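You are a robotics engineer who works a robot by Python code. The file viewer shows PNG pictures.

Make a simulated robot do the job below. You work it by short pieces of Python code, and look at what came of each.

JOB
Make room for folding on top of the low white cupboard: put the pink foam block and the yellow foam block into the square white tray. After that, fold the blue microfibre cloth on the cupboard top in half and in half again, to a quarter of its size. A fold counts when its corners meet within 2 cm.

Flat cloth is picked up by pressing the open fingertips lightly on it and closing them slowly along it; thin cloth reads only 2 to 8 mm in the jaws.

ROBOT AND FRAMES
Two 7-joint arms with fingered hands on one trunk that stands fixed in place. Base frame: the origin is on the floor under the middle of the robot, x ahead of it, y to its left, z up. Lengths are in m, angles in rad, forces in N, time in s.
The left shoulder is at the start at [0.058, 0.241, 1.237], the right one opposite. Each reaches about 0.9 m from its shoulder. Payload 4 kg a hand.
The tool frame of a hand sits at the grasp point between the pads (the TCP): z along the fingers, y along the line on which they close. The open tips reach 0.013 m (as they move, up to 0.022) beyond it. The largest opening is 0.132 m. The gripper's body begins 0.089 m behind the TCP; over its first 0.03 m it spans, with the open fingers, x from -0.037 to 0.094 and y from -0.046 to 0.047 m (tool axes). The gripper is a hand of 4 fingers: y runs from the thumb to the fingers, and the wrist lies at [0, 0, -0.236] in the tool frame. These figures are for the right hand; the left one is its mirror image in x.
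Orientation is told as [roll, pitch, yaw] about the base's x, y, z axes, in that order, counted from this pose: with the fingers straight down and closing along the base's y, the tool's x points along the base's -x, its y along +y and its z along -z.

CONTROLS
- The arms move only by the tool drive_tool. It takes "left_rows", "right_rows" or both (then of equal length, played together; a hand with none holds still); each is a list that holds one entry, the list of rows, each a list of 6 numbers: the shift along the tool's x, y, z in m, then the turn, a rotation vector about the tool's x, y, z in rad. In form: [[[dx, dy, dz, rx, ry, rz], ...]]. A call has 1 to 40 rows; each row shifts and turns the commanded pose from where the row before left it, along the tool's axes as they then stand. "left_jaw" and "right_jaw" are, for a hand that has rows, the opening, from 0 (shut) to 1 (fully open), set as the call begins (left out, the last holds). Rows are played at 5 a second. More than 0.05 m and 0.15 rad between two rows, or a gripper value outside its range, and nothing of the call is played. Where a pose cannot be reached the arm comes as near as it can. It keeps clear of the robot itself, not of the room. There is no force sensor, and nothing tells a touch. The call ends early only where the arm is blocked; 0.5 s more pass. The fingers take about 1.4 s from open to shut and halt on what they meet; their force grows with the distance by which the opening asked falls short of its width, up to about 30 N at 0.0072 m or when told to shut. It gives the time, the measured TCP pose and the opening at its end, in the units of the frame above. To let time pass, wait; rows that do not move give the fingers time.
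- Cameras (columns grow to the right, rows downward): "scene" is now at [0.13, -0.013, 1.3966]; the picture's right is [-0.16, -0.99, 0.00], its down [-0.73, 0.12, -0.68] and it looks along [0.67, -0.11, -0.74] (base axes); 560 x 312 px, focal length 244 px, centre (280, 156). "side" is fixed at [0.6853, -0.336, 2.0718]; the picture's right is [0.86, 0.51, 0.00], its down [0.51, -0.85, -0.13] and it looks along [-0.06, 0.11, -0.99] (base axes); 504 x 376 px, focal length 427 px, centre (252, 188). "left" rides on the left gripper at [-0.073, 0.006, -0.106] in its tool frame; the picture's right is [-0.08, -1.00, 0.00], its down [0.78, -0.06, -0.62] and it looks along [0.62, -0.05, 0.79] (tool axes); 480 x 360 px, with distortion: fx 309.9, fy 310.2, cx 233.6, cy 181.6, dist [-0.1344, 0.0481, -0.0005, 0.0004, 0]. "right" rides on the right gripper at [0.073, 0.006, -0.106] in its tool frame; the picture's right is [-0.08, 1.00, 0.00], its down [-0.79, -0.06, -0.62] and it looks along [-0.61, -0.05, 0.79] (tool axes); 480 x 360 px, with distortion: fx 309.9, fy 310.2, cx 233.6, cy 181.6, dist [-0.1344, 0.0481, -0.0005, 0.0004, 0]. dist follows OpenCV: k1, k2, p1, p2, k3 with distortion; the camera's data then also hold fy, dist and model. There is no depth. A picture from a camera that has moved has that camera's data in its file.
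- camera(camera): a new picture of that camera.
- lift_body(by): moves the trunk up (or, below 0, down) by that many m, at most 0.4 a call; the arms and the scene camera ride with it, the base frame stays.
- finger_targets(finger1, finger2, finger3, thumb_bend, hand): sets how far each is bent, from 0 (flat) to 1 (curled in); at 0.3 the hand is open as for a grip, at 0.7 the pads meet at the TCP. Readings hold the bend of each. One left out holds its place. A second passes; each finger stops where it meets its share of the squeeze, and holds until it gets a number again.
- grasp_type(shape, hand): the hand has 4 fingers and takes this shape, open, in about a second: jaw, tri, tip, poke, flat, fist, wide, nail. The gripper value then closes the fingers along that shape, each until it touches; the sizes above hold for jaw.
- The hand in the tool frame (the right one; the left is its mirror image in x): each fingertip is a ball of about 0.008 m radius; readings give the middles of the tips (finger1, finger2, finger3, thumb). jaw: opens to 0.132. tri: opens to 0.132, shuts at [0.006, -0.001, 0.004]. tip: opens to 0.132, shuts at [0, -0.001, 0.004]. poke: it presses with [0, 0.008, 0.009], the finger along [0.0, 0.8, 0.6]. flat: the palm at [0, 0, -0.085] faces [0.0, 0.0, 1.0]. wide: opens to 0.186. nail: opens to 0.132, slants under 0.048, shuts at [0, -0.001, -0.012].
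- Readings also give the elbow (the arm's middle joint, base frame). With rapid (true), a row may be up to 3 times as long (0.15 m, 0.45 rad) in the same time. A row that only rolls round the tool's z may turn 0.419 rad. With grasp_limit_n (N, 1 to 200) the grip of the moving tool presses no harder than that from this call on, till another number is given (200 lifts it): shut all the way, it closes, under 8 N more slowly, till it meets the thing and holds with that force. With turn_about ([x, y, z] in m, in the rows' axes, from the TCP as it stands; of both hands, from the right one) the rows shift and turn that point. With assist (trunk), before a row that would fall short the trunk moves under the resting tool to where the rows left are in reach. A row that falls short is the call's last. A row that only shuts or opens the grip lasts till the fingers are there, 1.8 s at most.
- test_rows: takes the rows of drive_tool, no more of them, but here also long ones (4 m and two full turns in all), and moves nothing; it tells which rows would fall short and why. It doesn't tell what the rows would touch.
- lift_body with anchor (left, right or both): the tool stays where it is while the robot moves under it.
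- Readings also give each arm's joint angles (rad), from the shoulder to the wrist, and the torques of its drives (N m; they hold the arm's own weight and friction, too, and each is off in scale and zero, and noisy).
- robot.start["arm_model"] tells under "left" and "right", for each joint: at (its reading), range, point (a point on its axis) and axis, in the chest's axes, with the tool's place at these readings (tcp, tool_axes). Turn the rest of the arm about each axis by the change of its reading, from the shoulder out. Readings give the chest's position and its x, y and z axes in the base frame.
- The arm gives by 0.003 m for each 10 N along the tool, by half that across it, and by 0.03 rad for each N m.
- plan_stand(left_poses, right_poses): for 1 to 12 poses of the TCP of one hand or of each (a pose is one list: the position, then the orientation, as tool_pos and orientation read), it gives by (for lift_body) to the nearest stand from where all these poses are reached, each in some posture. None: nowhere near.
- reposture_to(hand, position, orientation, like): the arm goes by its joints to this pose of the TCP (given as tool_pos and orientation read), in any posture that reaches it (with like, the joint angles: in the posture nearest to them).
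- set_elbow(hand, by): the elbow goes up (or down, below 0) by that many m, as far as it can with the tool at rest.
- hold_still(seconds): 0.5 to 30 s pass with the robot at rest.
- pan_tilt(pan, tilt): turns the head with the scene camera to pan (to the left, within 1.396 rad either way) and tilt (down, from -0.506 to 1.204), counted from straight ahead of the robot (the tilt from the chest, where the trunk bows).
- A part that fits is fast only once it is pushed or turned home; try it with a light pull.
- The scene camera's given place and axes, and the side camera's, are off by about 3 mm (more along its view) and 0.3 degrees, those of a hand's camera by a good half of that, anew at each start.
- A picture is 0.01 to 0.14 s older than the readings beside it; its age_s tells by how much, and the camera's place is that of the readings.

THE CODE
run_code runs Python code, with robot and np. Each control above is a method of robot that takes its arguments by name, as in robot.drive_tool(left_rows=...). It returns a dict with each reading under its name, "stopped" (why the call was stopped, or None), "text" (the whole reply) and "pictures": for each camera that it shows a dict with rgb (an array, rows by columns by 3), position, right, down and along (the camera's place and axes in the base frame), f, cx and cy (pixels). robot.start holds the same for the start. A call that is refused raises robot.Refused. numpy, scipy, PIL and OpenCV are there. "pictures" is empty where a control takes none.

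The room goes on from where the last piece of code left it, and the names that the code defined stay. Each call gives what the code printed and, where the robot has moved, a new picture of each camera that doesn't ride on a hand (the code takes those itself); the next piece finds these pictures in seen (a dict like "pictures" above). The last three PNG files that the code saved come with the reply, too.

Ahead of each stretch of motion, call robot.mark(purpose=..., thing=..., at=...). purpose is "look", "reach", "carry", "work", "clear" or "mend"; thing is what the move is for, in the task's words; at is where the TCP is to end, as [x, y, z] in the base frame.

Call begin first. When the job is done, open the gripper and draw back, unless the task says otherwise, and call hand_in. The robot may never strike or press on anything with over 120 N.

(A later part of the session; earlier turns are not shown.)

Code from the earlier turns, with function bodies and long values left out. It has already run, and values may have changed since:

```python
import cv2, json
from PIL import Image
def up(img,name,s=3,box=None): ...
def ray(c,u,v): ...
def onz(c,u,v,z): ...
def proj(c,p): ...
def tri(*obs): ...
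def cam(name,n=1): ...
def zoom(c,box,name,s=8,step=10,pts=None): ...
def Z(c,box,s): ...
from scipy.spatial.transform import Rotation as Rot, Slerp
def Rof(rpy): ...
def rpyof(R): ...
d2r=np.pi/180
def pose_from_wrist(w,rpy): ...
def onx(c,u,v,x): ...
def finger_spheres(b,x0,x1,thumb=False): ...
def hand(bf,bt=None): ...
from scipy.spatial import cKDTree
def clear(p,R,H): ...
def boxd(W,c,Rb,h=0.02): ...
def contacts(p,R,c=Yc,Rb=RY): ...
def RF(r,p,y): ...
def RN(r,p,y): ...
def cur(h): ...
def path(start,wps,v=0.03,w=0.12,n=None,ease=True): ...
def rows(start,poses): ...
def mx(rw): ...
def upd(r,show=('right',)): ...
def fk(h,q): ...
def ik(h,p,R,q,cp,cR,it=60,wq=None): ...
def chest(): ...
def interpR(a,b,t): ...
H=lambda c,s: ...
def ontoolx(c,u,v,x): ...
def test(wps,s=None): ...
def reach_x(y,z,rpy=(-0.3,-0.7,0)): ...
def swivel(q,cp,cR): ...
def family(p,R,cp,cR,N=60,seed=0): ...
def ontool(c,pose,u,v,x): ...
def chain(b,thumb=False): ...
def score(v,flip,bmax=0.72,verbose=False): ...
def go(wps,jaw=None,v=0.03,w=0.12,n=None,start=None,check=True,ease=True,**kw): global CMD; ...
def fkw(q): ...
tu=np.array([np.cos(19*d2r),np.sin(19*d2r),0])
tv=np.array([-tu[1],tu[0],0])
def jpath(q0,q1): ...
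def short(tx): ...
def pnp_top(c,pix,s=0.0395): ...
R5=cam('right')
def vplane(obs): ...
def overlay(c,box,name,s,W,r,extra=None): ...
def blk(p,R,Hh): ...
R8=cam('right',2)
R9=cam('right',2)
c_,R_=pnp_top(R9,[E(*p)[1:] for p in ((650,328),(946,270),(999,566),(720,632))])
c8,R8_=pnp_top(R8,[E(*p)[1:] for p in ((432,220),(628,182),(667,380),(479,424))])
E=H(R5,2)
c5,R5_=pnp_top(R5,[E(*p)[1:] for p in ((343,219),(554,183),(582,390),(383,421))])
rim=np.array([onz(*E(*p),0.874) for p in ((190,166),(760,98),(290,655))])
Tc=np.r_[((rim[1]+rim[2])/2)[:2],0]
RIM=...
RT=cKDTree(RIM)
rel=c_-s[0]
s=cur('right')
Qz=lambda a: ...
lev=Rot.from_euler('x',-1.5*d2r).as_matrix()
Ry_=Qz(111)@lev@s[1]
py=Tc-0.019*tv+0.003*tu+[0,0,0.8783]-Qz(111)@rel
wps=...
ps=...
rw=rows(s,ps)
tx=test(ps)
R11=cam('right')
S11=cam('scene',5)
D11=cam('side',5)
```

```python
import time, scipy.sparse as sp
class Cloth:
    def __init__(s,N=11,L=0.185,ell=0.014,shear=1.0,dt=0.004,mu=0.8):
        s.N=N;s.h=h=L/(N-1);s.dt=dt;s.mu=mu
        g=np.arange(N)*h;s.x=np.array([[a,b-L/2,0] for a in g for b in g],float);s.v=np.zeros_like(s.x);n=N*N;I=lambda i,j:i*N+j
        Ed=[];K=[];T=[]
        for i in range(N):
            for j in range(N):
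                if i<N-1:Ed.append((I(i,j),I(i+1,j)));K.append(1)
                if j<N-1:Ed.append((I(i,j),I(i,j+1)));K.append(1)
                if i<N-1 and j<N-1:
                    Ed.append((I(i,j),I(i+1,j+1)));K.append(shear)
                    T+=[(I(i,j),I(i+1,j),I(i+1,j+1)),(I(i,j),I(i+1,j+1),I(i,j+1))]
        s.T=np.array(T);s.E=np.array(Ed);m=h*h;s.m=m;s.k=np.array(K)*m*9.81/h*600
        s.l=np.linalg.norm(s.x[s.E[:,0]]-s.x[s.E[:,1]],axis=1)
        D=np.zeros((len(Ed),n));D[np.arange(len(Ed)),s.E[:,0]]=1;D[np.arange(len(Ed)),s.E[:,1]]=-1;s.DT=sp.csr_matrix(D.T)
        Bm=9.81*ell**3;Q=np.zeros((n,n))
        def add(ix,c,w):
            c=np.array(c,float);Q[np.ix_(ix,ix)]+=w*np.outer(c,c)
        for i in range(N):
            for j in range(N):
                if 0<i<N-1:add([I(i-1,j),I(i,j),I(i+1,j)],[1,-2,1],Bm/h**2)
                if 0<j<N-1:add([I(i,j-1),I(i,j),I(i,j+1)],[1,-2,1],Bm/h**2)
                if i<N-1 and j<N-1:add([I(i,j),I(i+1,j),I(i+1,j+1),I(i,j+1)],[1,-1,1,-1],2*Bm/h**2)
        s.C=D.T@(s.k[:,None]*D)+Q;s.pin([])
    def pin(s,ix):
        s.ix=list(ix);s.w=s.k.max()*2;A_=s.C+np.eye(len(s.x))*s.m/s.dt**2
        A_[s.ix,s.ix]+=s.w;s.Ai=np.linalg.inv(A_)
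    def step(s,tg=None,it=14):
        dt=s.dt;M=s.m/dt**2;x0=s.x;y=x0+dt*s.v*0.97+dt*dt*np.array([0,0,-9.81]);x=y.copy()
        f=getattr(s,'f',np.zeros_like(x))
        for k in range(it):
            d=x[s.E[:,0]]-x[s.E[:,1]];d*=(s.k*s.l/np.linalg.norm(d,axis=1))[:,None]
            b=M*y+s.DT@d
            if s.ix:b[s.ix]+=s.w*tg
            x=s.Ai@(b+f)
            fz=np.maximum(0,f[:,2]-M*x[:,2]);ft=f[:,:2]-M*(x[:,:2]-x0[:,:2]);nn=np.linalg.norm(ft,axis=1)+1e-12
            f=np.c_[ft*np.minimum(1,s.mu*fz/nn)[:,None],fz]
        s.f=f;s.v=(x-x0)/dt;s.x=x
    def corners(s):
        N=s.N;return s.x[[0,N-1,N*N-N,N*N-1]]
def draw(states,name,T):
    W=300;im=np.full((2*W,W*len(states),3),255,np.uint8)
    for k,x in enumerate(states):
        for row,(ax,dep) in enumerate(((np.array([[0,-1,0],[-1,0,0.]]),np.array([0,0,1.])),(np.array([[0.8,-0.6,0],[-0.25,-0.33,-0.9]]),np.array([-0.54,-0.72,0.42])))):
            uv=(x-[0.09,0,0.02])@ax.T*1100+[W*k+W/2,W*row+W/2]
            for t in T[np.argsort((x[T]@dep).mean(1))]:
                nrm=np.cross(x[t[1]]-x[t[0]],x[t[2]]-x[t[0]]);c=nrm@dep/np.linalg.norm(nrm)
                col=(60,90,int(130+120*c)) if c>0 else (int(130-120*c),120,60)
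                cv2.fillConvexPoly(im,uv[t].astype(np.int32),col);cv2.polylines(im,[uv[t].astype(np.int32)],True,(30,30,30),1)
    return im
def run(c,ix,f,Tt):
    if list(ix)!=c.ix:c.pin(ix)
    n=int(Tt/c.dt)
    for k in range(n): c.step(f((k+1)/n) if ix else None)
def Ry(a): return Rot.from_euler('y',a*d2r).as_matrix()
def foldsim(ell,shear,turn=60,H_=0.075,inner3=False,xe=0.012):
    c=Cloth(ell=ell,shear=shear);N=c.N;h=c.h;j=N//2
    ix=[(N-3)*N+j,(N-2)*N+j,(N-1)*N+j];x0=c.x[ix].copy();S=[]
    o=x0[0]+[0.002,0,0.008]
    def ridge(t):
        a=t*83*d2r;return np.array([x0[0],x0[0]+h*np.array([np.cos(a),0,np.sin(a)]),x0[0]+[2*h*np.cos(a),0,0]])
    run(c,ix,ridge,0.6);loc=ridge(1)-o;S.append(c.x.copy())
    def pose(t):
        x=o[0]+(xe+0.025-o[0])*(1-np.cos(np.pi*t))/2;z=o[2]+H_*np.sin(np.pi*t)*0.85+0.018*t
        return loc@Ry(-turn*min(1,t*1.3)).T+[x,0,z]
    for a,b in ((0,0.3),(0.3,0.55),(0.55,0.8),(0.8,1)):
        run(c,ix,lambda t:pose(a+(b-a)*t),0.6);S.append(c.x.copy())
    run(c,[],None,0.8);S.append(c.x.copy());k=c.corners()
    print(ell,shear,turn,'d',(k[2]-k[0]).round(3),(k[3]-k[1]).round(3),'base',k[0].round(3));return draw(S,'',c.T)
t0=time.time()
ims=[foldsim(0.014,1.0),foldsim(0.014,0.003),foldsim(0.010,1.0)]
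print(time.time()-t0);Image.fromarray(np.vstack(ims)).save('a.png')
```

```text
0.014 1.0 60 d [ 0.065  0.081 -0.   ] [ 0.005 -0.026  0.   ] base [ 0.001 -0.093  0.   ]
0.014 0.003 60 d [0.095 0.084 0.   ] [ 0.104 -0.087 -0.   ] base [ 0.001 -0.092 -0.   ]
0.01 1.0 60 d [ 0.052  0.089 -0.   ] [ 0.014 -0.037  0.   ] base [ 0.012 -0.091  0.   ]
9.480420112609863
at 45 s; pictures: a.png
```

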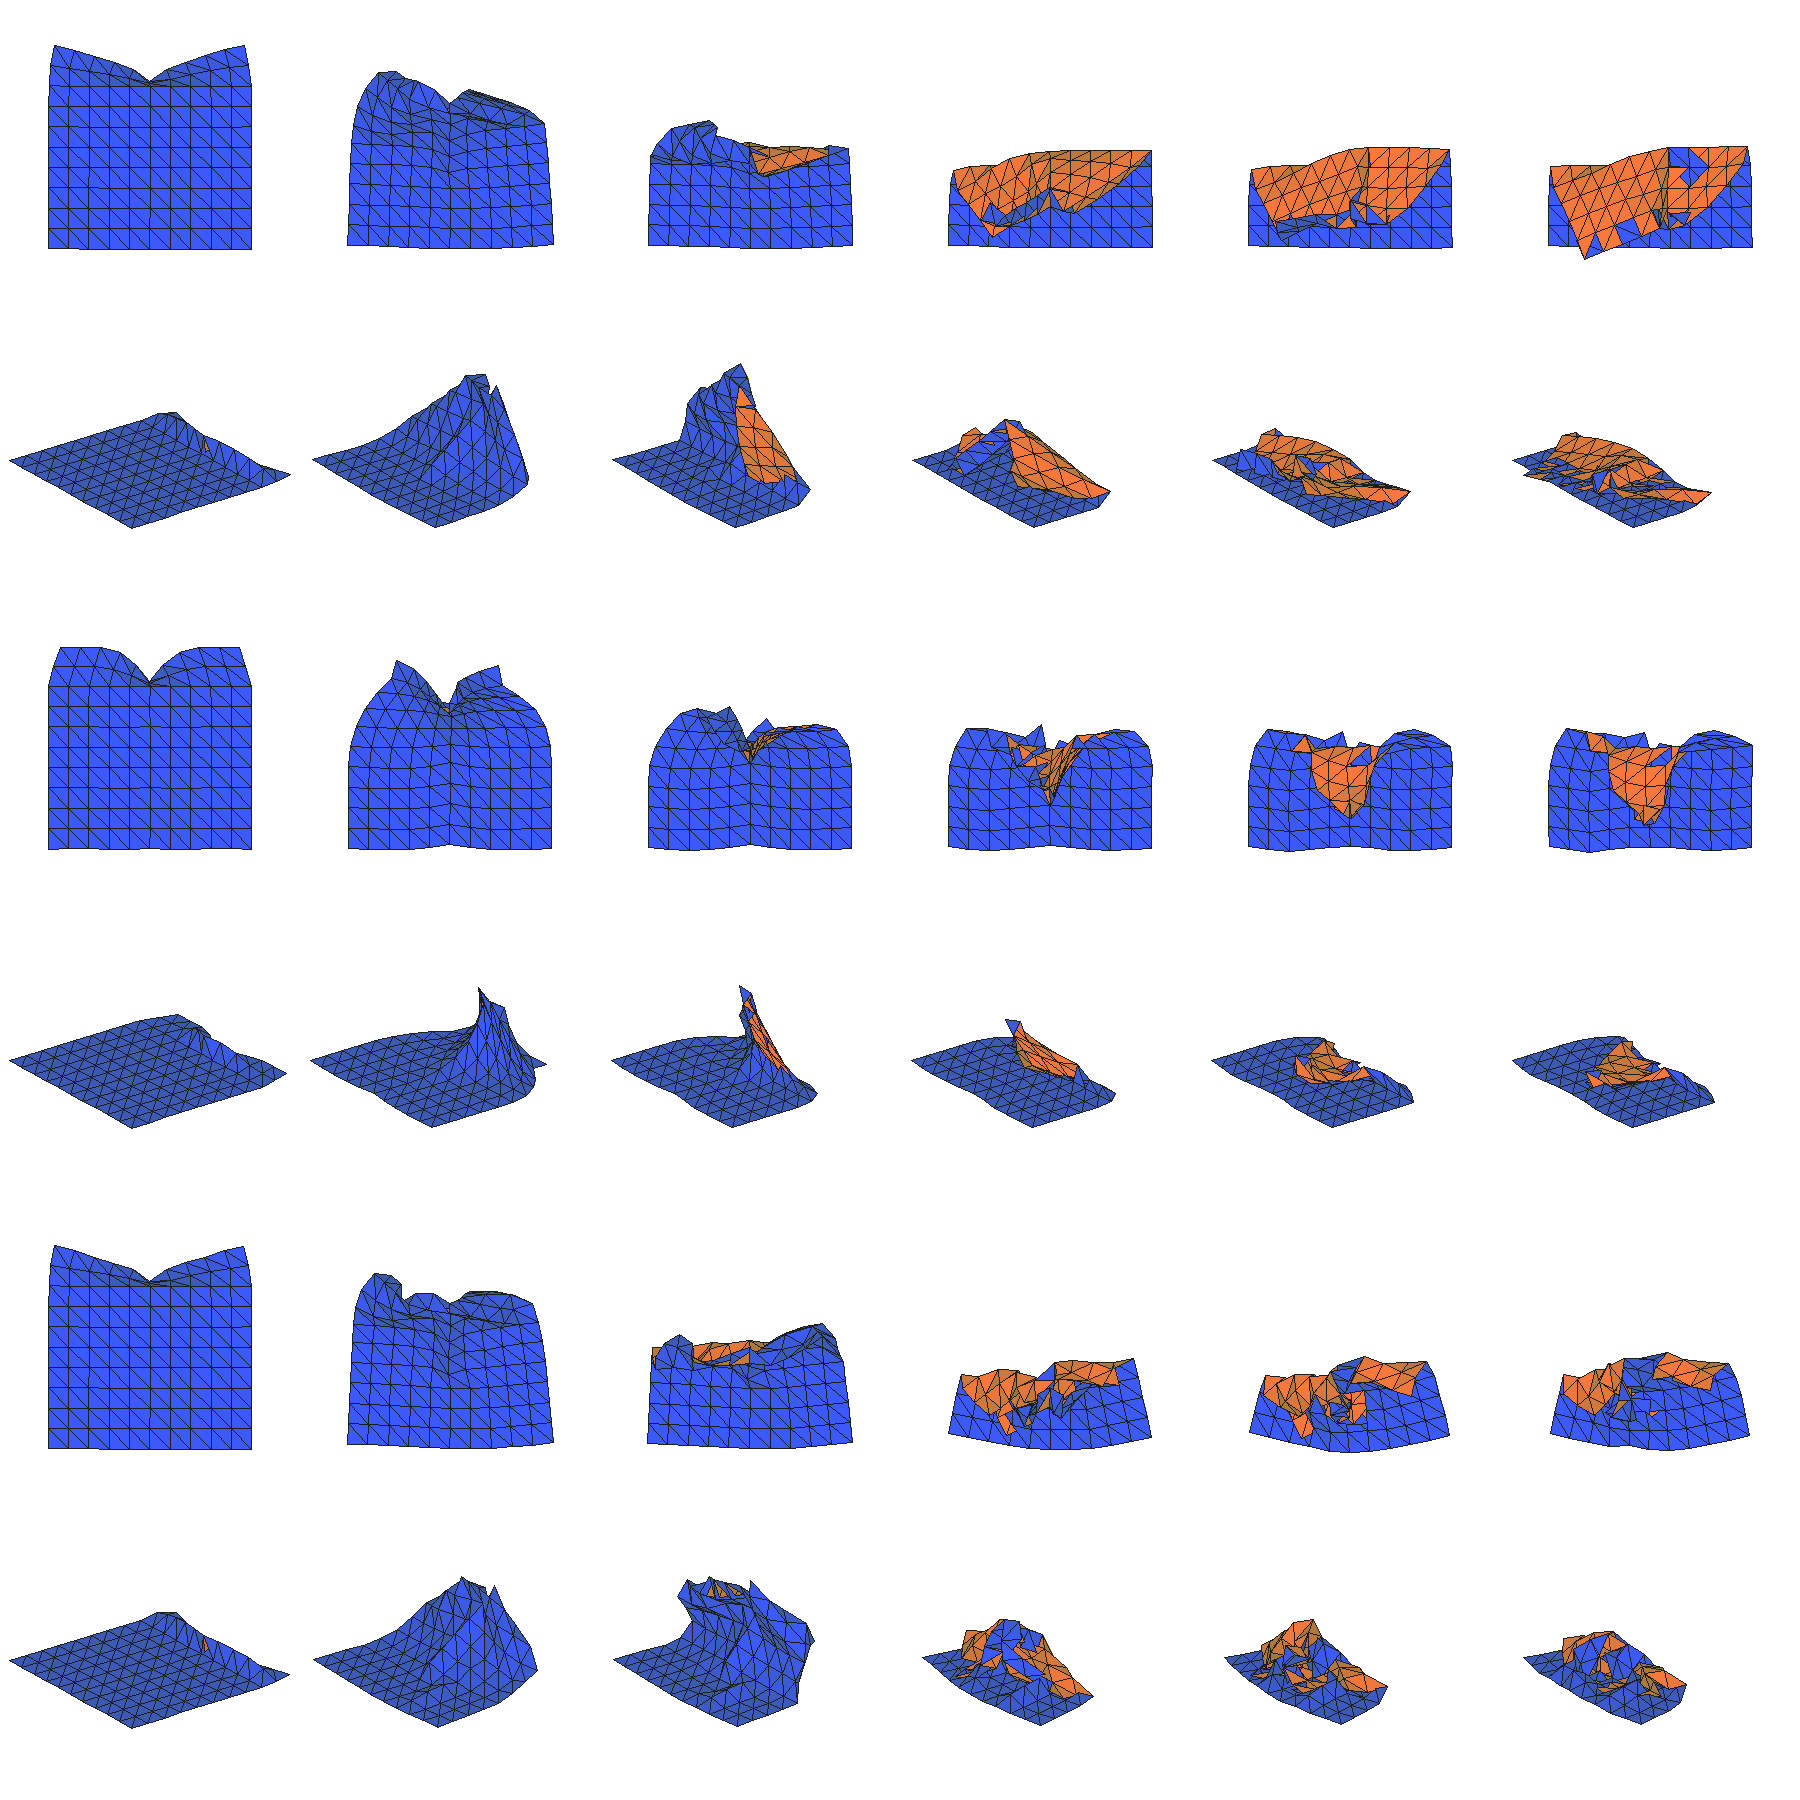

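```python
def ps_(p,rpy): return [float(a) for a in np.r_[p,np.array(rpy)*d2r]]
for y in (-0.40,-0.36,-0.32,-0.28,-0.24,-0.20):
    out=[]
    for rpy in ((0,0,-55),(0,-20,-55),(0,-30,-55),(0,-38,-55),(0,-30,-90),(0,-38,-90),(0,-30,-10)):
        out.append(robot.plan_stand(left_poses=[ps_([0.56,y,0.868],rpy)])['by'])
    print(y,out)
```

```text
-0.4 [None, None, None, None, None, None, None]
-0.36 [None, None, None, None, None, None, None]
-0.32 [None, None, None, None, None, None, None]
-0.28 [None, None, None, None, None, None, None]
-0.24 [None, -0.1, 0.0, 0.0, None, None, None]
-0.2 [None, -0.1, -0.1, 0.0, -0.1, -0.1, None]
at 45 s; pictures: scene, side
```

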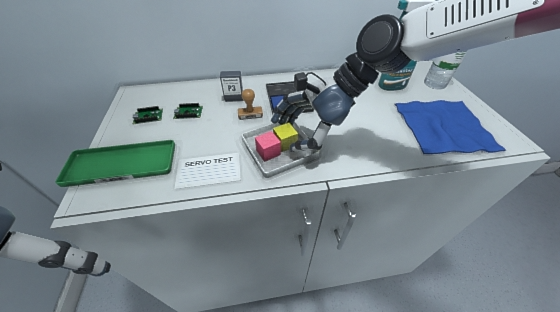

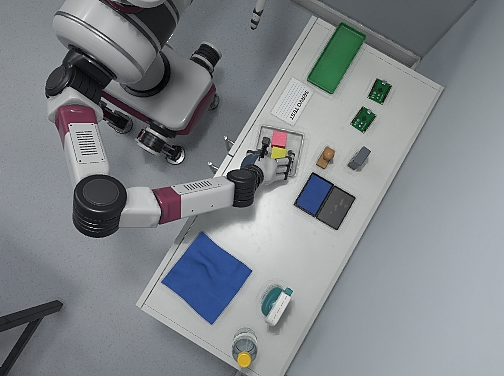

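```python
class Cloth:
    def __init__(s,N=11,L=0.185,ell=0.014,shear=1.0,dt=0.0005,mu=0.7,muc=0.6,th=0.003,diag=0):
        s.N=N;s.h=h=L/(N-1);s.dt=dt;s.mu=mu;s.muc=muc;s.th=th
        g=np.arange(N)*h;s.x=np.array([[a,b-L/2,0] for a in g for b in g],float);s.x0=s.x.copy();s.v=np.zeros_like(s.x);n=N*N;I=lambda i,j:i*N+j
        Ed=[];K=[];T=[]
        for i in range(N):
            for j in range(N):
                if i<N-1:Ed.append((I(i,j),I(i+1,j)));K.append(1)
                if j<N-1:Ed.append((I(i,j),I(i,j+1)));K.append(1)
                if i<N-1 and j<N-1:
                    if diag==0 or (diag==2 and (i+j)%2): Ed.append((I(i,j),I(i+1,j+1)));T+=[(I(i,j),I(i+1,j),I(i+1,j+1)),(I(i,j),I(i+1,j+1),I(i,j+1))]
                    else: Ed.append((I(i+1,j),I(i,j+1)));T+=[(I(i,j),I(i+1,j),I(i,j+1)),(I(i+1,j),I(i+1,j+1),I(i,j+1))]
                    K.append(shear)
        s.T=np.array(T);s.E=np.array(Ed);s.k=np.array(K)*9.81/h*500;s.cd=np.sqrt(s.k)*0.25
        s.l=np.linalg.norm(s.x[s.E[:,0]]-s.x[s.E[:,1]],axis=1)
        D=np.zeros((len(Ed),n));D[np.arange(len(Ed)),s.E[:,0]]=1;D[np.arange(len(Ed)),s.E[:,1]]=-1;s.D=sp.csr_matrix(D);s.DT=sp.csr_matrix(D.T)
        Bm=9.81*ell**3/h**4;Q=np.zeros((n,n))
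        def add(ix,c,w):
            c=np.array(c,float);Q[np.ix_(ix,ix)]+=w*np.outer(c,c)
        for i in range(N):
            for j in range(N):
                if 0<i<N-1:add([I(i-1,j),I(i,j),I(i+1,j)],[1,-2,1],Bm)
                if 0<j<N-1:add([I(i,j-1),I(i,j),I(i,j+1)],[1,-2,1],Bm)
                if i<N-1 and j<N-1:add([I(i,j),I(i+1,j),I(i+1,j+1),I(i,j+1)],[1,-1,1,-1],2*Bm)
        s.Q=sp.csr_matrix(Q);s.ix=[];s.cnt=0
        s.far=np.linalg.norm(s.x0[:,None]-s.x0[s.T].mean(1)[None],axis=2)>1.6*h;s.cv=np.zeros(0,int);s.side={}
    def pin(s,ix): s.ix=list(ix)
    def detect(s):
        X=s.x[s.T];cen=X.mean(1);d2=(s.x**2).sum(1)[:,None]+(cen**2).sum(1)[None]-2*s.x@cen.T
        vi,ti=np.nonzero((d2<(0.85*s.h)**2)&s.far)
        if len(vi):
            a=X[ti,0];e1=X[ti,1]-a;e2=X[ti,2]-a;w=s.x[vi]-a;nr=np.cross(e1,e2);A2=(nr**2).sum(1)
            b1=(np.cross(w,e2)*nr).sum(1)/A2;b2=(np.cross(e1,w)*nr).sum(1)/A2;nr/=np.sqrt(A2)[:,None];d=(w*nr).sum(1)
            b=np.c_[1-b1-b2,b1,b2];ok=(b.min(1)>-0.12)&(np.abs(d)<s.th+0.004)
            vi,ti,b,nr,d=vi[ok],ti[ok],b[ok],nr[ok],d[ok]
            sg=np.array([s.side.get((p,q),np.sign(e)) for p,q,e in zip(vi,ti,d)]);s.side=dict(zip(zip(vi,ti),sg))
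        s.cv=vi
        if len(vi):
            m=len(vi);G=sp.csr_matrix((np.c_[np.ones(m),-b].ravel(),(np.repeat(np.arange(m),4),np.c_[vi,s.T[ti]].ravel())),shape=(m,len(s.x)))
            s.G=G;s.GT=G.T.tocsr();s.nr=nr*sg[:,None]
    def step(s,tg=None):
        dt=s.dt;x=s.x;v=s.v
        if s.cnt%12==0:s.detect()
        s.cnt+=1
        d=s.D@x;ln=np.sqrt((d*d).sum(1));u=d/ln[:,None]
        a=-(s.DT@(u*(s.k*(ln-s.l)+s.cd*((s.D@v)*u).sum(1))[:,None]))-s.Q@(x+0.01*v)-6*v;a[:,2]-=9.81
        if len(s.cv):
            g=((s.G@x)*s.nr).sum(1);rv=s.G@v;vn=(rv*s.nr).sum(1);fn=np.maximum(0,(s.th-g)*4e4-60*vn)*(g<s.th)
            vt=rv-vn[:,None]*s.nr;sp_=np.sqrt((vt*vt).sum(1))+1e-9
            a+=s.GT@(fn[:,None]*s.nr-vt*(np.minimum(s.muc*fn,sp_*0.25/dt)/sp_)[:,None])
        v=v+dt*a;jn=np.maximum(0,-x[:,2]/dt-v[:,2]);v[:,2]+=jn;sp_=np.hypot(v[:,0],v[:,1])+1e-12;v[:,:2]*=np.maximum(0,1-s.mu*jn/sp_)[:,None]
        if s.ix:v[s.ix]=(tg-x[s.ix])/dt
        s.v=v;s.x=x+dt*v
    def corners(s):
        N=s.N;return s.x[[0,N-1,N*N-N,N*N-1]]
def run(c,ix,f,Tt):
    c.pin(ix);n=int(Tt/c.dt/10);prev=c.x[c.ix].copy()
    for k in range(n):
        tg=f((k+1)/n) if ix else None
        for j in range(10): c.step(prev+(tg-prev)*(j+1)/10 if ix else None)
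        prev=tg
def draw(states,name,T,W=250):
    im=np.full((int(1.7*W),W*len(states),3),255,np.uint8)
    for k,x in enumerate(states):
        for row,(ax,dep) in enumerate(((np.array([[0,-1,0],[-1,0,0.]]),np.array([0,0,1.])),(np.array([[0.8,-0.6,0],[-0.25,-0.33,-0.9]]),np.array([-0.54,-0.72,0.42])))):
            uv=(x-[0.09,0,0.02])@ax.T*3.7*W+[W*k+W/2,W*row*0.85+W/2]
            for t in T[np.argsort((x[T]@dep).mean(1))]:
                nrm=np.cross(x[t[1]]-x[t[0]],x[t[2]]-x[t[0]]);c=nrm@dep/np.linalg.norm(nrm)
                col=(60,90,int(130+120*c)) if c>0 else (int(130-120*c),120,60)
                cv2.fillConvexPoly(im,uv[t].astype(np.int32),col);cv2.polylines(im,[uv[t].astype(np.int32)],True,(30,30,30),1)
    return im
def pinch(c,ix):
    h=c.h;x0=c.x[ix].copy();u=x0[2]-x0[0];u[2]=0;l=np.linalg.norm(c.x0[ix[1]]-c.x0[ix[0]]);a0=np.arccos(min(1,np.linalg.norm(u)/2/l));u/=np.linalg.norm(u)
    def ridge(t):
        a=a0+t*(83*d2r-a0);q=np.array([x0[0],x0[0]+l*(np.cos(a)*u+[0,0,np.sin(a)]),x0[0]+2*l*np.cos(a)*u]);w=min(1,4*t);return w*q+(1-w)*x0
    run(c,ix,ridge,0.4);o=x0[0]+0.002*u+[0,0,0.008];return o,ridge(1)-o
def carry(c,ix,o,loc,end,Rf,H_,S,T_=1.6,cuts=(0.35,0.7,1)):
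    rv=Rot.from_matrix(Rf).as_rotvec()
    def pose(t):
        p=o+(np.array(end)-o)*(1-np.cos(np.pi*t))/2+[0,0,H_*np.sin(np.pi*t)]
        return loc@Rot.from_rotvec(rv*min(1,t*1.3)).as_matrix().T+p
    a=0
    for b in cuts: run(c,ix,lambda t:pose(a+(b-a)*t),T_*(b-a));S.append(c.x.copy());a=b
    run(c,[],None,0.6);S.append(c.x.copy())
def rep(nm,c):
    k=c.corners();print(nm,'R',(k[2]-k[0]).round(3),'L',(k[3]-k[1]).round(3),'base',k[0].round(3),k[1].round(3))
def mid(kind,**kw):
    c=Cloth(**kw);N=c.N;j=N//2;S=[]
    ix=[(N-3)*N+j,(N-2)*N+j,(N-1)*N+j] if kind=='par' else [(N-1)*N+j-1,(N-1)*N+j,(N-1)*N+j+1]
    o,loc=pinch(c,ix);S.append(c.x.copy())
    carry(c,ix,o,loc,[0.03 if kind=='par' else -0.003,0,0.025],Ry(-60),0.06,S);rep((kind,kw),c);return draw(S,'',c.T)
t0=time.time()
ims=[np.hstack([mid('par',ell=e,shear=sh),mid('perp',ell=e,shear=sh)]) for e,sh in ((0.013,1),(0.018,1),(0.014,0.003))]
print(time.time()-t0);Image.fromarray(np.vstack(ims)).save('a.png')
```

```text
('par', {'ell': 0.013, 'shear': 1}) R [0.091 0.094 0.003] L [ 0.08  -0.025  0.008] base [ 0.002 -0.093  0.   ] [0.001 0.093 0.   ]
('perp', {'ell': 0.013, 'shear': 1}) R [0.086 0.078 0.   ] L [ 0.057 -0.041  0.013] base [-0.001 -0.094  0.   ] [0.016 0.082 0.   ]
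('par', {'ell': 0.018, 'shear': 1}) R [0.092 0.094 0.005] L [ 0.095 -0.084  0.002] base [ 0.001 -0.093  0.   ] [0.001 0.093 0.   ]
('perp', {'ell': 0.018, 'shear': 1}) R [0.076 0.107 0.   ] L [ 0.    -0.023  0.005] base [-0.003 -0.095  0.   ] [0.016 0.084 0.   ]
('par', {'ell': 0.014, 'shear': 0.003}) R [0.107 0.087 0.   ] L [ 0.114 -0.078  0.   ] base [ 0.    -0.092  0.   ] [0.    0.092 0.   ]
('perp', {'ell': 0.014, 'shear': 0.003}) R [0.071 0.074 0.009] L [ 0.033 -0.036  0.023] base [ 0.    -0.092  0.   ] [0.    0.092 0.   ]
22.598982572555542
at 45 s; pictures: none, as the robot has not moved
```

View /workdir/runs/start0/a.png

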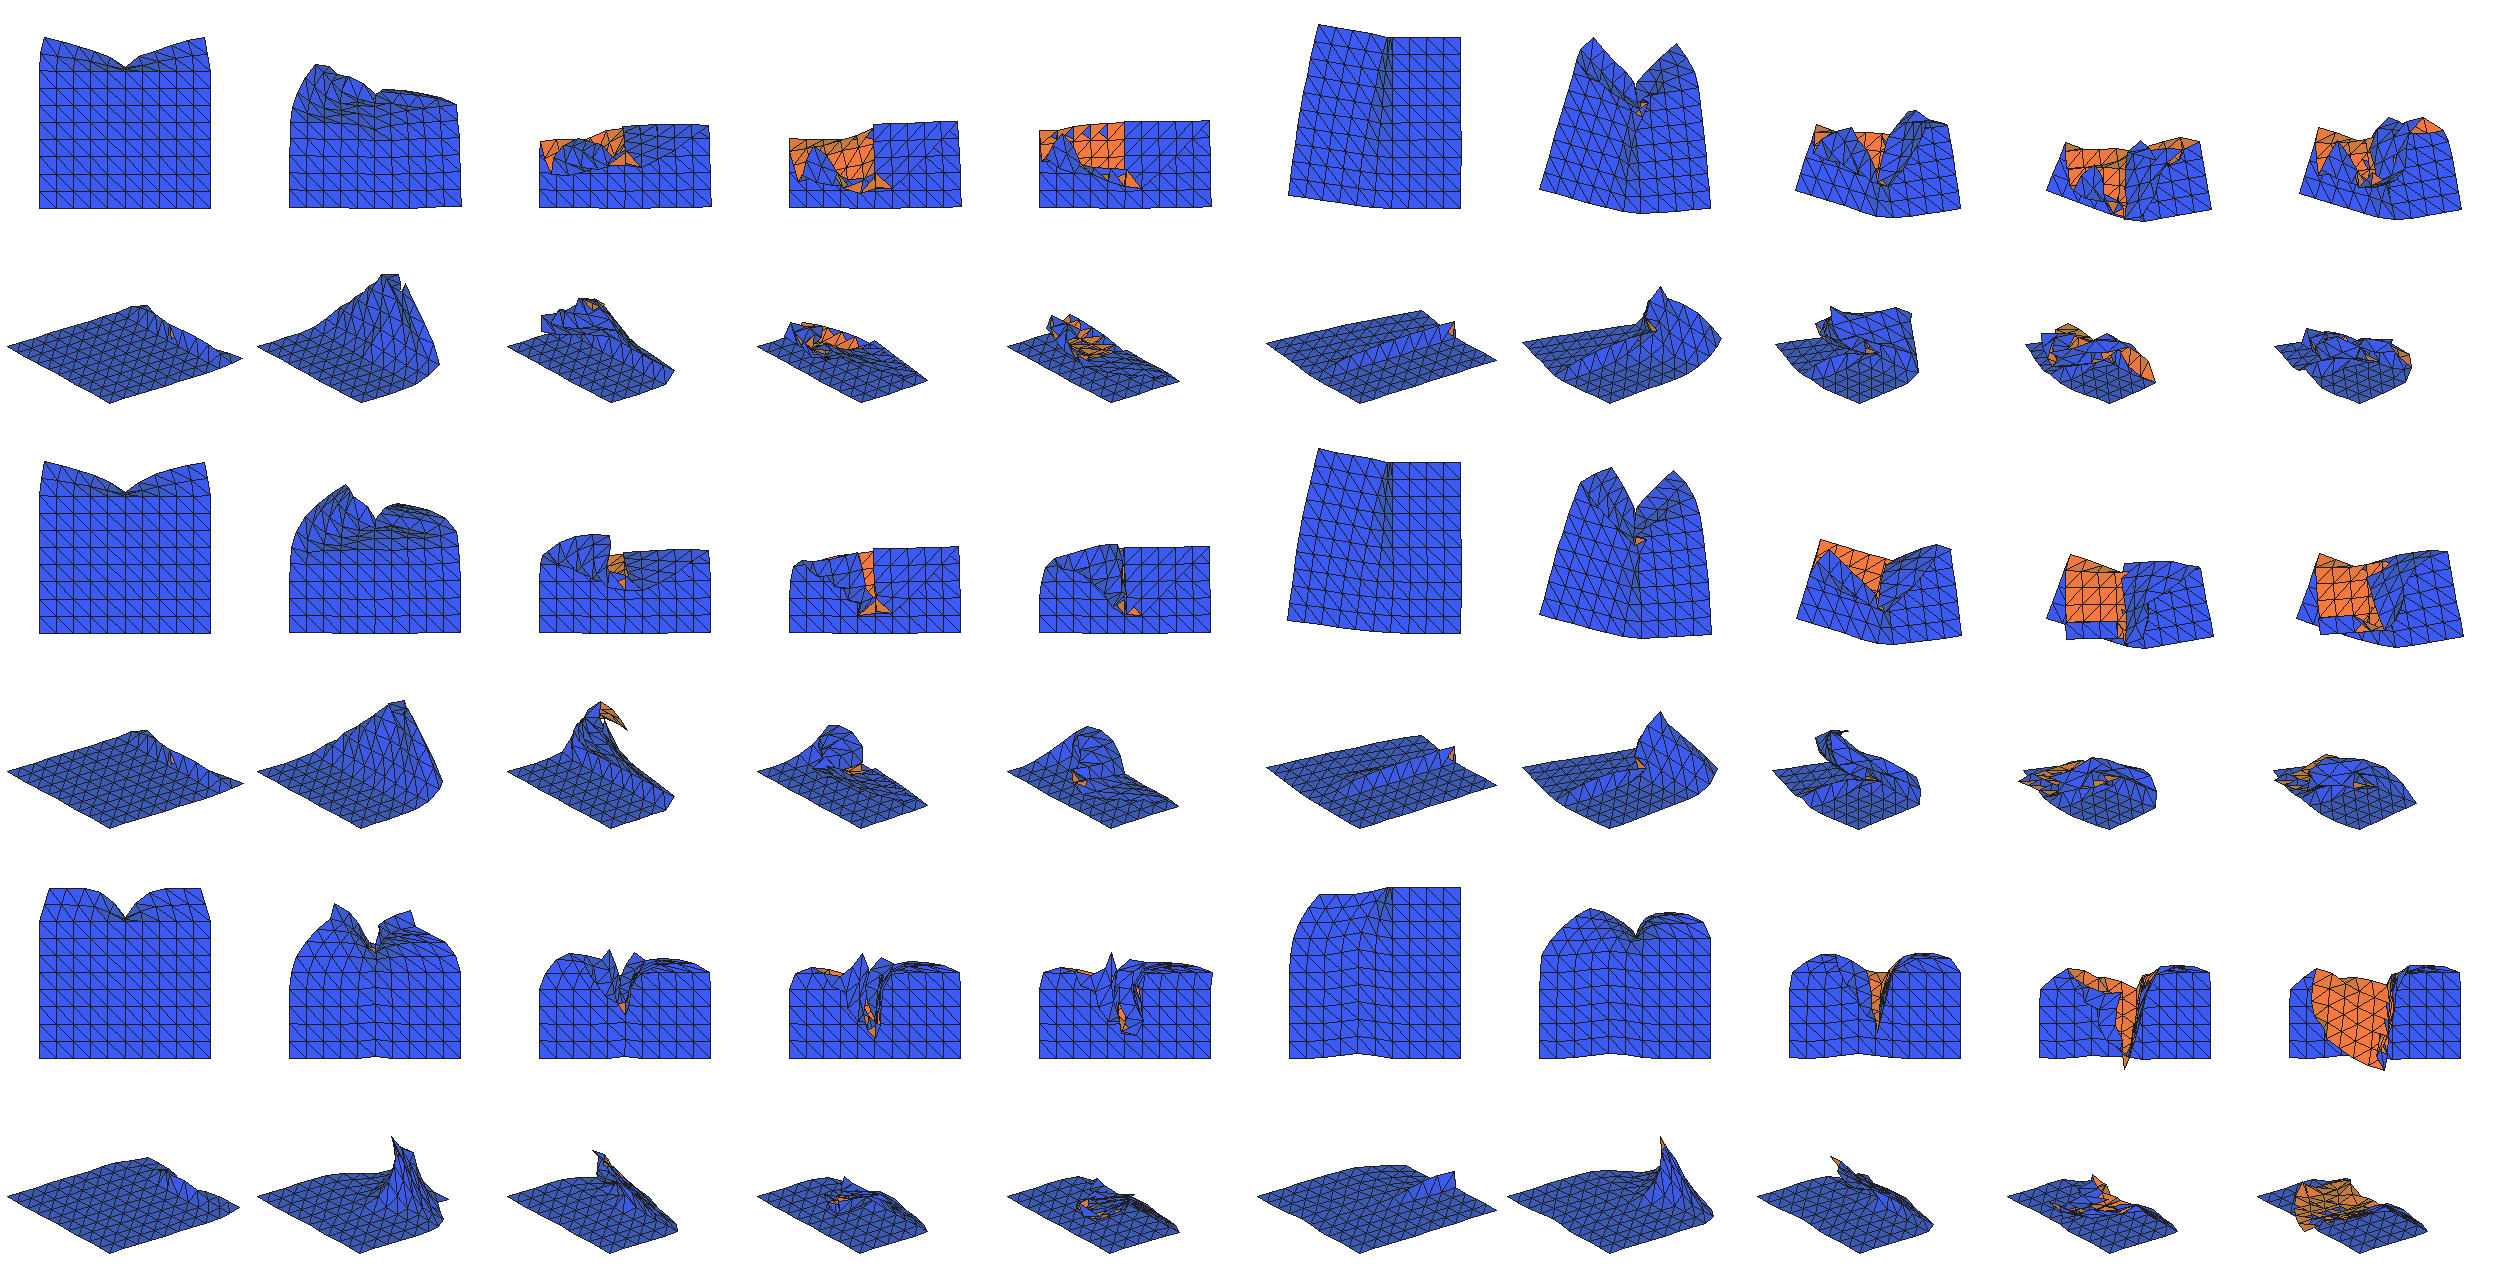

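```python
def cidx(N,side,kind):
    J=(lambda j:j) if side=='R' else (lambda j:N-1-j);I=lambda i,j:(N-1-i)*N+J(j)
    return {'x':[I(2,1),I(1,1),I(0,1)],'y':[I(1,2),I(1,1),I(1,0)],'across':[I(2,0),I(1,1),I(0,2)],'diag':[I(2,2),I(1,1),I(0,0)]}[kind]
def carry2(c,ix,o,loc,side,S,H_=0.05,turn=60,over=0.0):
    # aim so that the inner pinch vertex lands on its mirror place
    L=c.h*(c.N-1);m=c.x0[ix[0]].copy();tgt=np.array([L-m[0]-over,m[1],0.02])
    u=loc[2]-loc[0];u0=c.x0[ix[2]]-c.x0[ix[0]];dy=np.arctan2(u0[1],u0[0])-np.arctan2(u[1],u[0])
    carry(c,ix,o,loc,tgt,Ry(-turn)@Rot.from_euler('z',dy).as_matrix(),H_,S,cuts=(0.5,1))
def cbc(kind,first='R',H_=0.05,turn=60,**kw):
    c=Cloth(**kw);S=[]
    for side in (first,'L' if first=='R' else 'R'):
        ix=cidx(c.N,side,kind);o,loc=pinch(c,ix);carry2(c,ix,o,loc,side,S,H_,turn)
    rep((kind,first,kw),c);return draw(S,'',c.T,200)
t0=time.time()
ims=[np.hstack([cbc(k,ell=e,shear=sh) for k in ('x','across')]) for e,sh in ((0.011,1),(0.016,1),(0.014,0.003))]
print(time.time()-t0);Image.fromarray(np.vstack(ims)).save('sim1.png')
```

```text
('x', 'R', {'ell': 0.011, 'shear': 1}) R [0.024 0.013 0.006] L [0.037 0.    0.005] base [-0.01  -0.092  0.   ] [0.004 0.092 0.   ]
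('across', 'R', {'ell': 0.011, 'shear': 1}) R [0.118 0.04  0.   ] L [-0.005  0.022  0.   ] base [-0.016 -0.083  0.   ] [0.026 0.093 0.   ]
('x', 'R', {'ell': 0.016, 'shear': 1}) R [0.037 0.001 0.006] L [0.038 0.001 0.006] base [-0.006 -0.092  0.   ] [-0.002  0.093  0.   ]
('across', 'R', {'ell': 0.016, 'shear': 1}) R [0.149 0.08  0.   ] L [-0.008  0.031  0.   ] base [-0.003 -0.093  0.   ] [0.037 0.084 0.   ]
('x', 'R', {'ell': 0.014, 'shear': 0.003}) R [0.055 0.019 0.006] L [0.04  0.01  0.003] base [-0.    -0.092  0.   ] [0.001 0.092 0.   ]
('across', 'R', {'ell': 0.014, 'shear': 0.003}) R [0.07  0.046 0.006] L [0.045 0.041 0.   ] base [ 0.001 -0.092  0.   ] [0.004 0.092 0.   ]
41.99117827415466
at 45 s; pictures: none, as the robot has not moved
```

View /workdir/runs/start0/sim1.png

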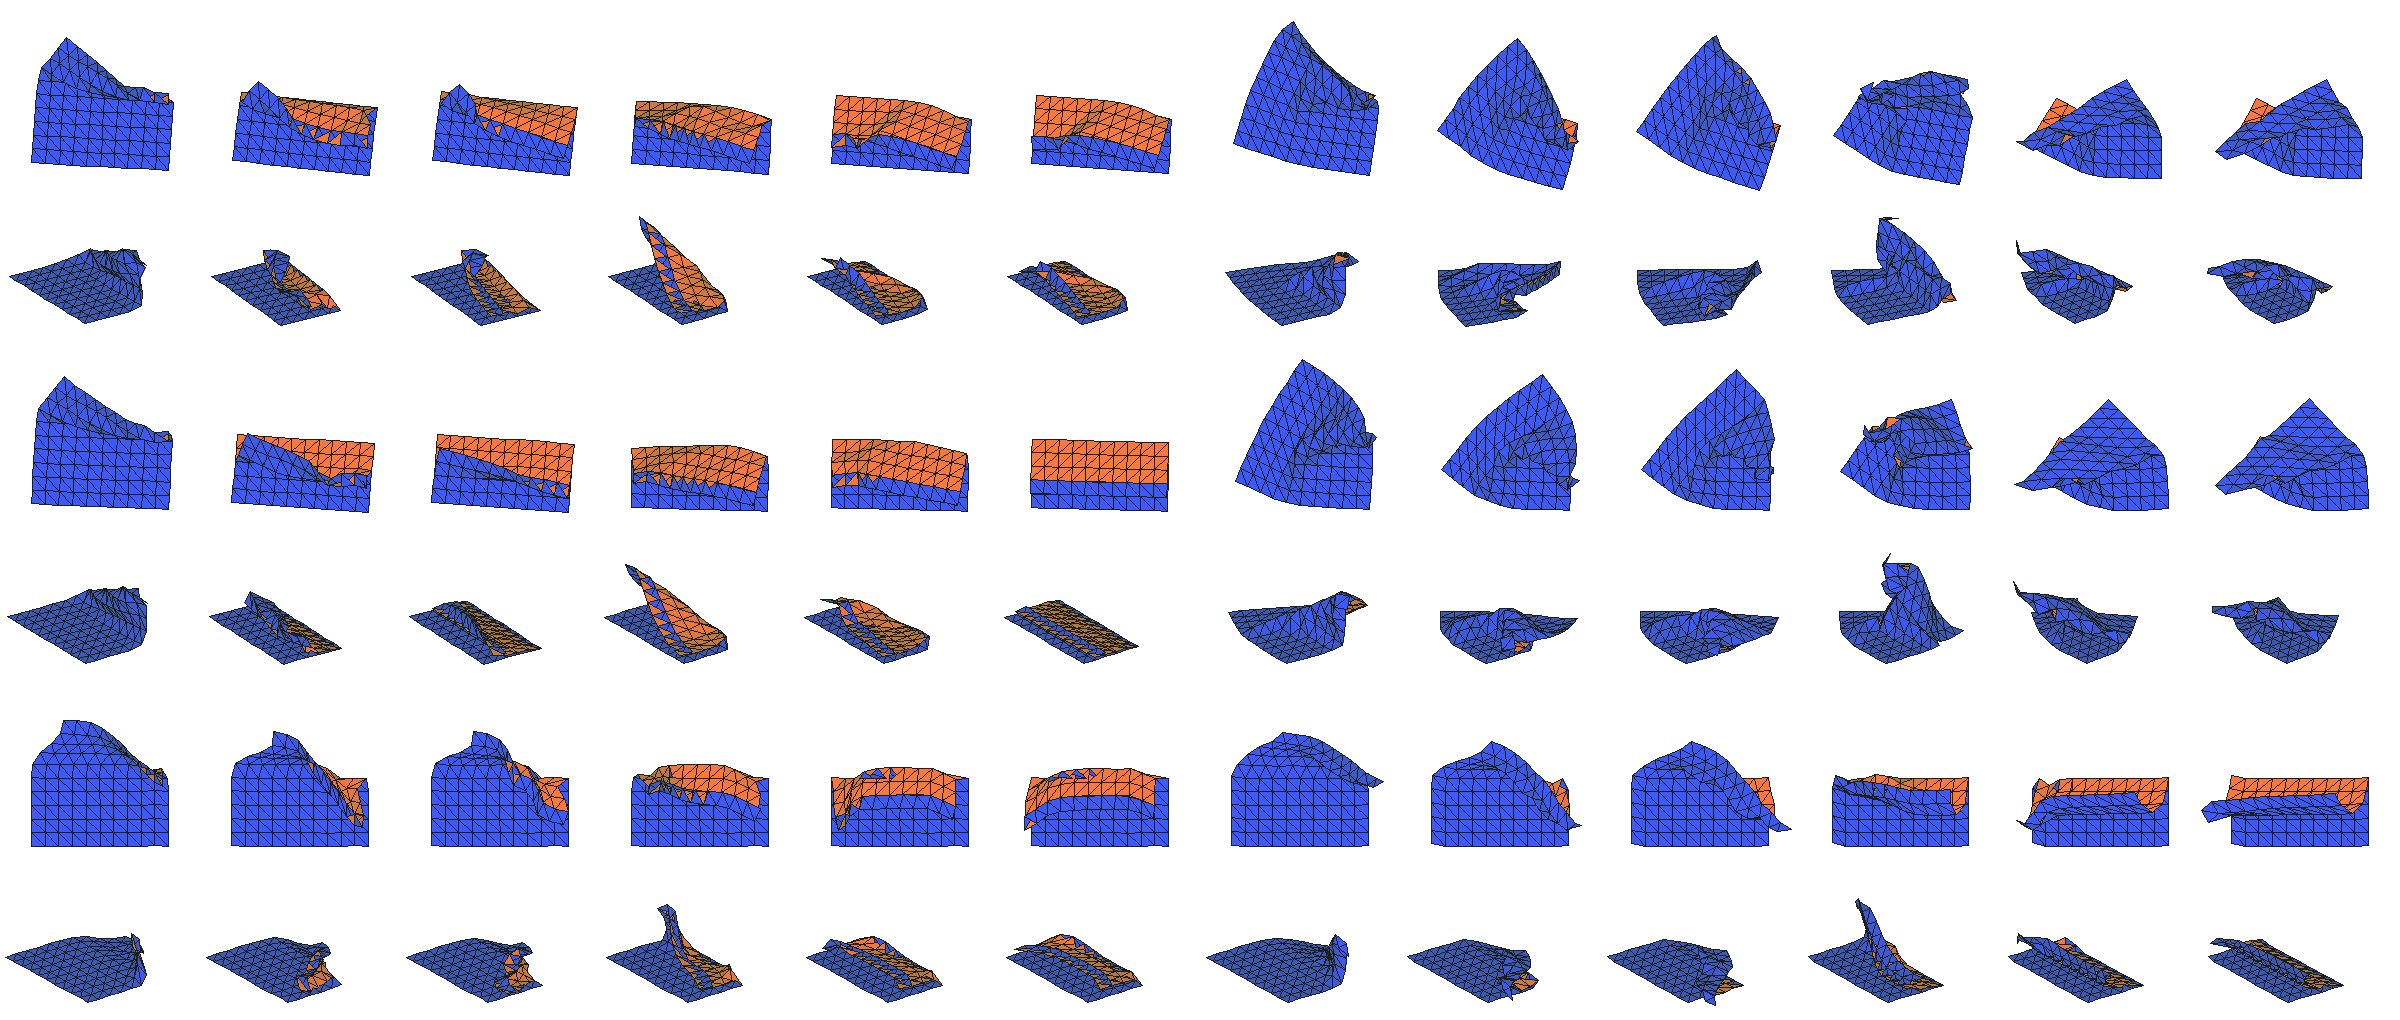

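```python
def kin(c,ix,loc,keys,S,Tt):
    # keys: list of (pos, rotvec); linear between
    for (a,b),T_ in zip(zip(keys[:-1],keys[1:]),Tt):
        f=lambda t:loc@Rot.from_rotvec(np.array(a[1])*(1-t)+np.array(b[1])*t).as_matrix().T+np.array(a[0])*(1-t)+np.array(b[0])*t
        run(c,ix,f,T_);S.append(c.x.copy())
def ridgepinch(c,i0,cols,colsb=None,sym=True):
    N=c.N;h=c.h;colsb=cols if colsb is None else colsb
    ix=[(i0-1)*N+j for j in cols]+[i0*N+j for j in set(cols)&set(colsb)]+[(i0+1)*N+j for j in colsb];x0=c.x[ix].copy();xc=c.x[i0*N+cols[0],0];sg=np.sign(np.round((x0[:,0]-xc)/h))
    def f(t):
        a=t*83*d2r;q=x0.copy();q[:,0]=xc+sg*h*np.cos(a);q[:,2]=(sg==0)*h*np.sin(a);return q
    run(c,ix,f,0.4);o=np.array([xc,x0[:,1].mean(),0.008]);return ix,o,f(1)-o
def centre(H_=0.09,cols=(4,5,6),colsb=(5,),**kw):
    c=Cloth(**kw);S=[];ix,o,loc=ridgepinch(c,c.N//2,list(cols),list(colsb));S.append(c.x.copy())
    keys=[(o,[0,0,0]),(o+[0,0,H_],[0,0,0]),(o+[0.045,0,H_*0.5],[0,0.6,0]),(o+[0.09,0,0.018],[0,1.0,0])]
    kin(c,ix,loc,keys,S,(0.7,0.5,0.5));run(c,[],None,0.6);S.append(c.x.copy());rep(('centre',H_,kw),c);return draw(S,'',c.T,200)
def flat(**kw):
    c=Cloth(**kw);S=[];N=c.N;ix=[(N-1)*N+j for j in (4,5,6)]+[(N-2)*N+5];o=c.x[(N-1)*N+5]-[0.01,0,0];loc=c.x[ix]-o
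    keys=[(o,[0,0,0]),(o+[-0.025,0,0.05],[0,-0.7,0]),(o+[-0.085,0,0.08],[0,-1.5,0]),(o+[-0.135,0,0.05],[0,-2.0,0]),(o+[-0.162,0,0.02],[0,-2.3,0])]
    kin(c,ix,loc,keys,S,(0.4,0.4,0.4,0.4));run(c,[],None,0.6);S.append(c.x.copy());rep(('flat',kw),c);return draw(S,'',c.T,200)
t0=time.time()
ims=[np.hstack([centre(ell=e,shear=sh),flat(ell=e,shear=sh)]) for e,sh in ((0.011,1),(0.016,1),(0.014,0.003))]
print(time.time()-t0);Image.fromarray(np.vstack(ims)).save('sim1.png')
```

```text
('centre', 0.09, {'ell': 0.011, 'shear': 1}) R [0.04  0.037 0.002] L [-0.003 -0.029  0.   ] base [ 0.106 -0.071  0.   ] [ 0.132  0.089 -0.   ]
('flat', {'ell': 0.011, 'shear': 1}) R [0.056 0.055 0.006] L [0.    0.    0.003] base [-0.001 -0.092  0.   ] [0.    0.093 0.   ]
('centre', 0.09, {'ell': 0.016, 'shear': 1}) R [0.037 0.015 0.001] L [-0.019 -0.024 -0.   ] base [ 0.099 -0.08   0.   ] [0.118 0.1   0.   ]
('flat', {'ell': 0.016, 'shear': 1}) R [0.075 0.073 0.006] L [ 0.    -0.     0.003] base [-0.001 -0.092  0.   ] [0.    0.093 0.   ]
('centre', 0.09, {'ell': 0.014, 'shear': 0.003}) R [ 0.124 -0.009  0.   ] L [0.123 0.034 0.   ] base [ 0.039 -0.053  0.   ] [0.049 0.046 0.   ]
('flat', {'ell': 0.014, 'shear': 0.003}) R [0.064 0.055 0.003] L [ 0.031 -0.01   0.003] base [ 0.    -0.092  0.   ] [0.    0.092 0.   ]
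13.263387203216553
at 45 s; pictures: sim1.png
```

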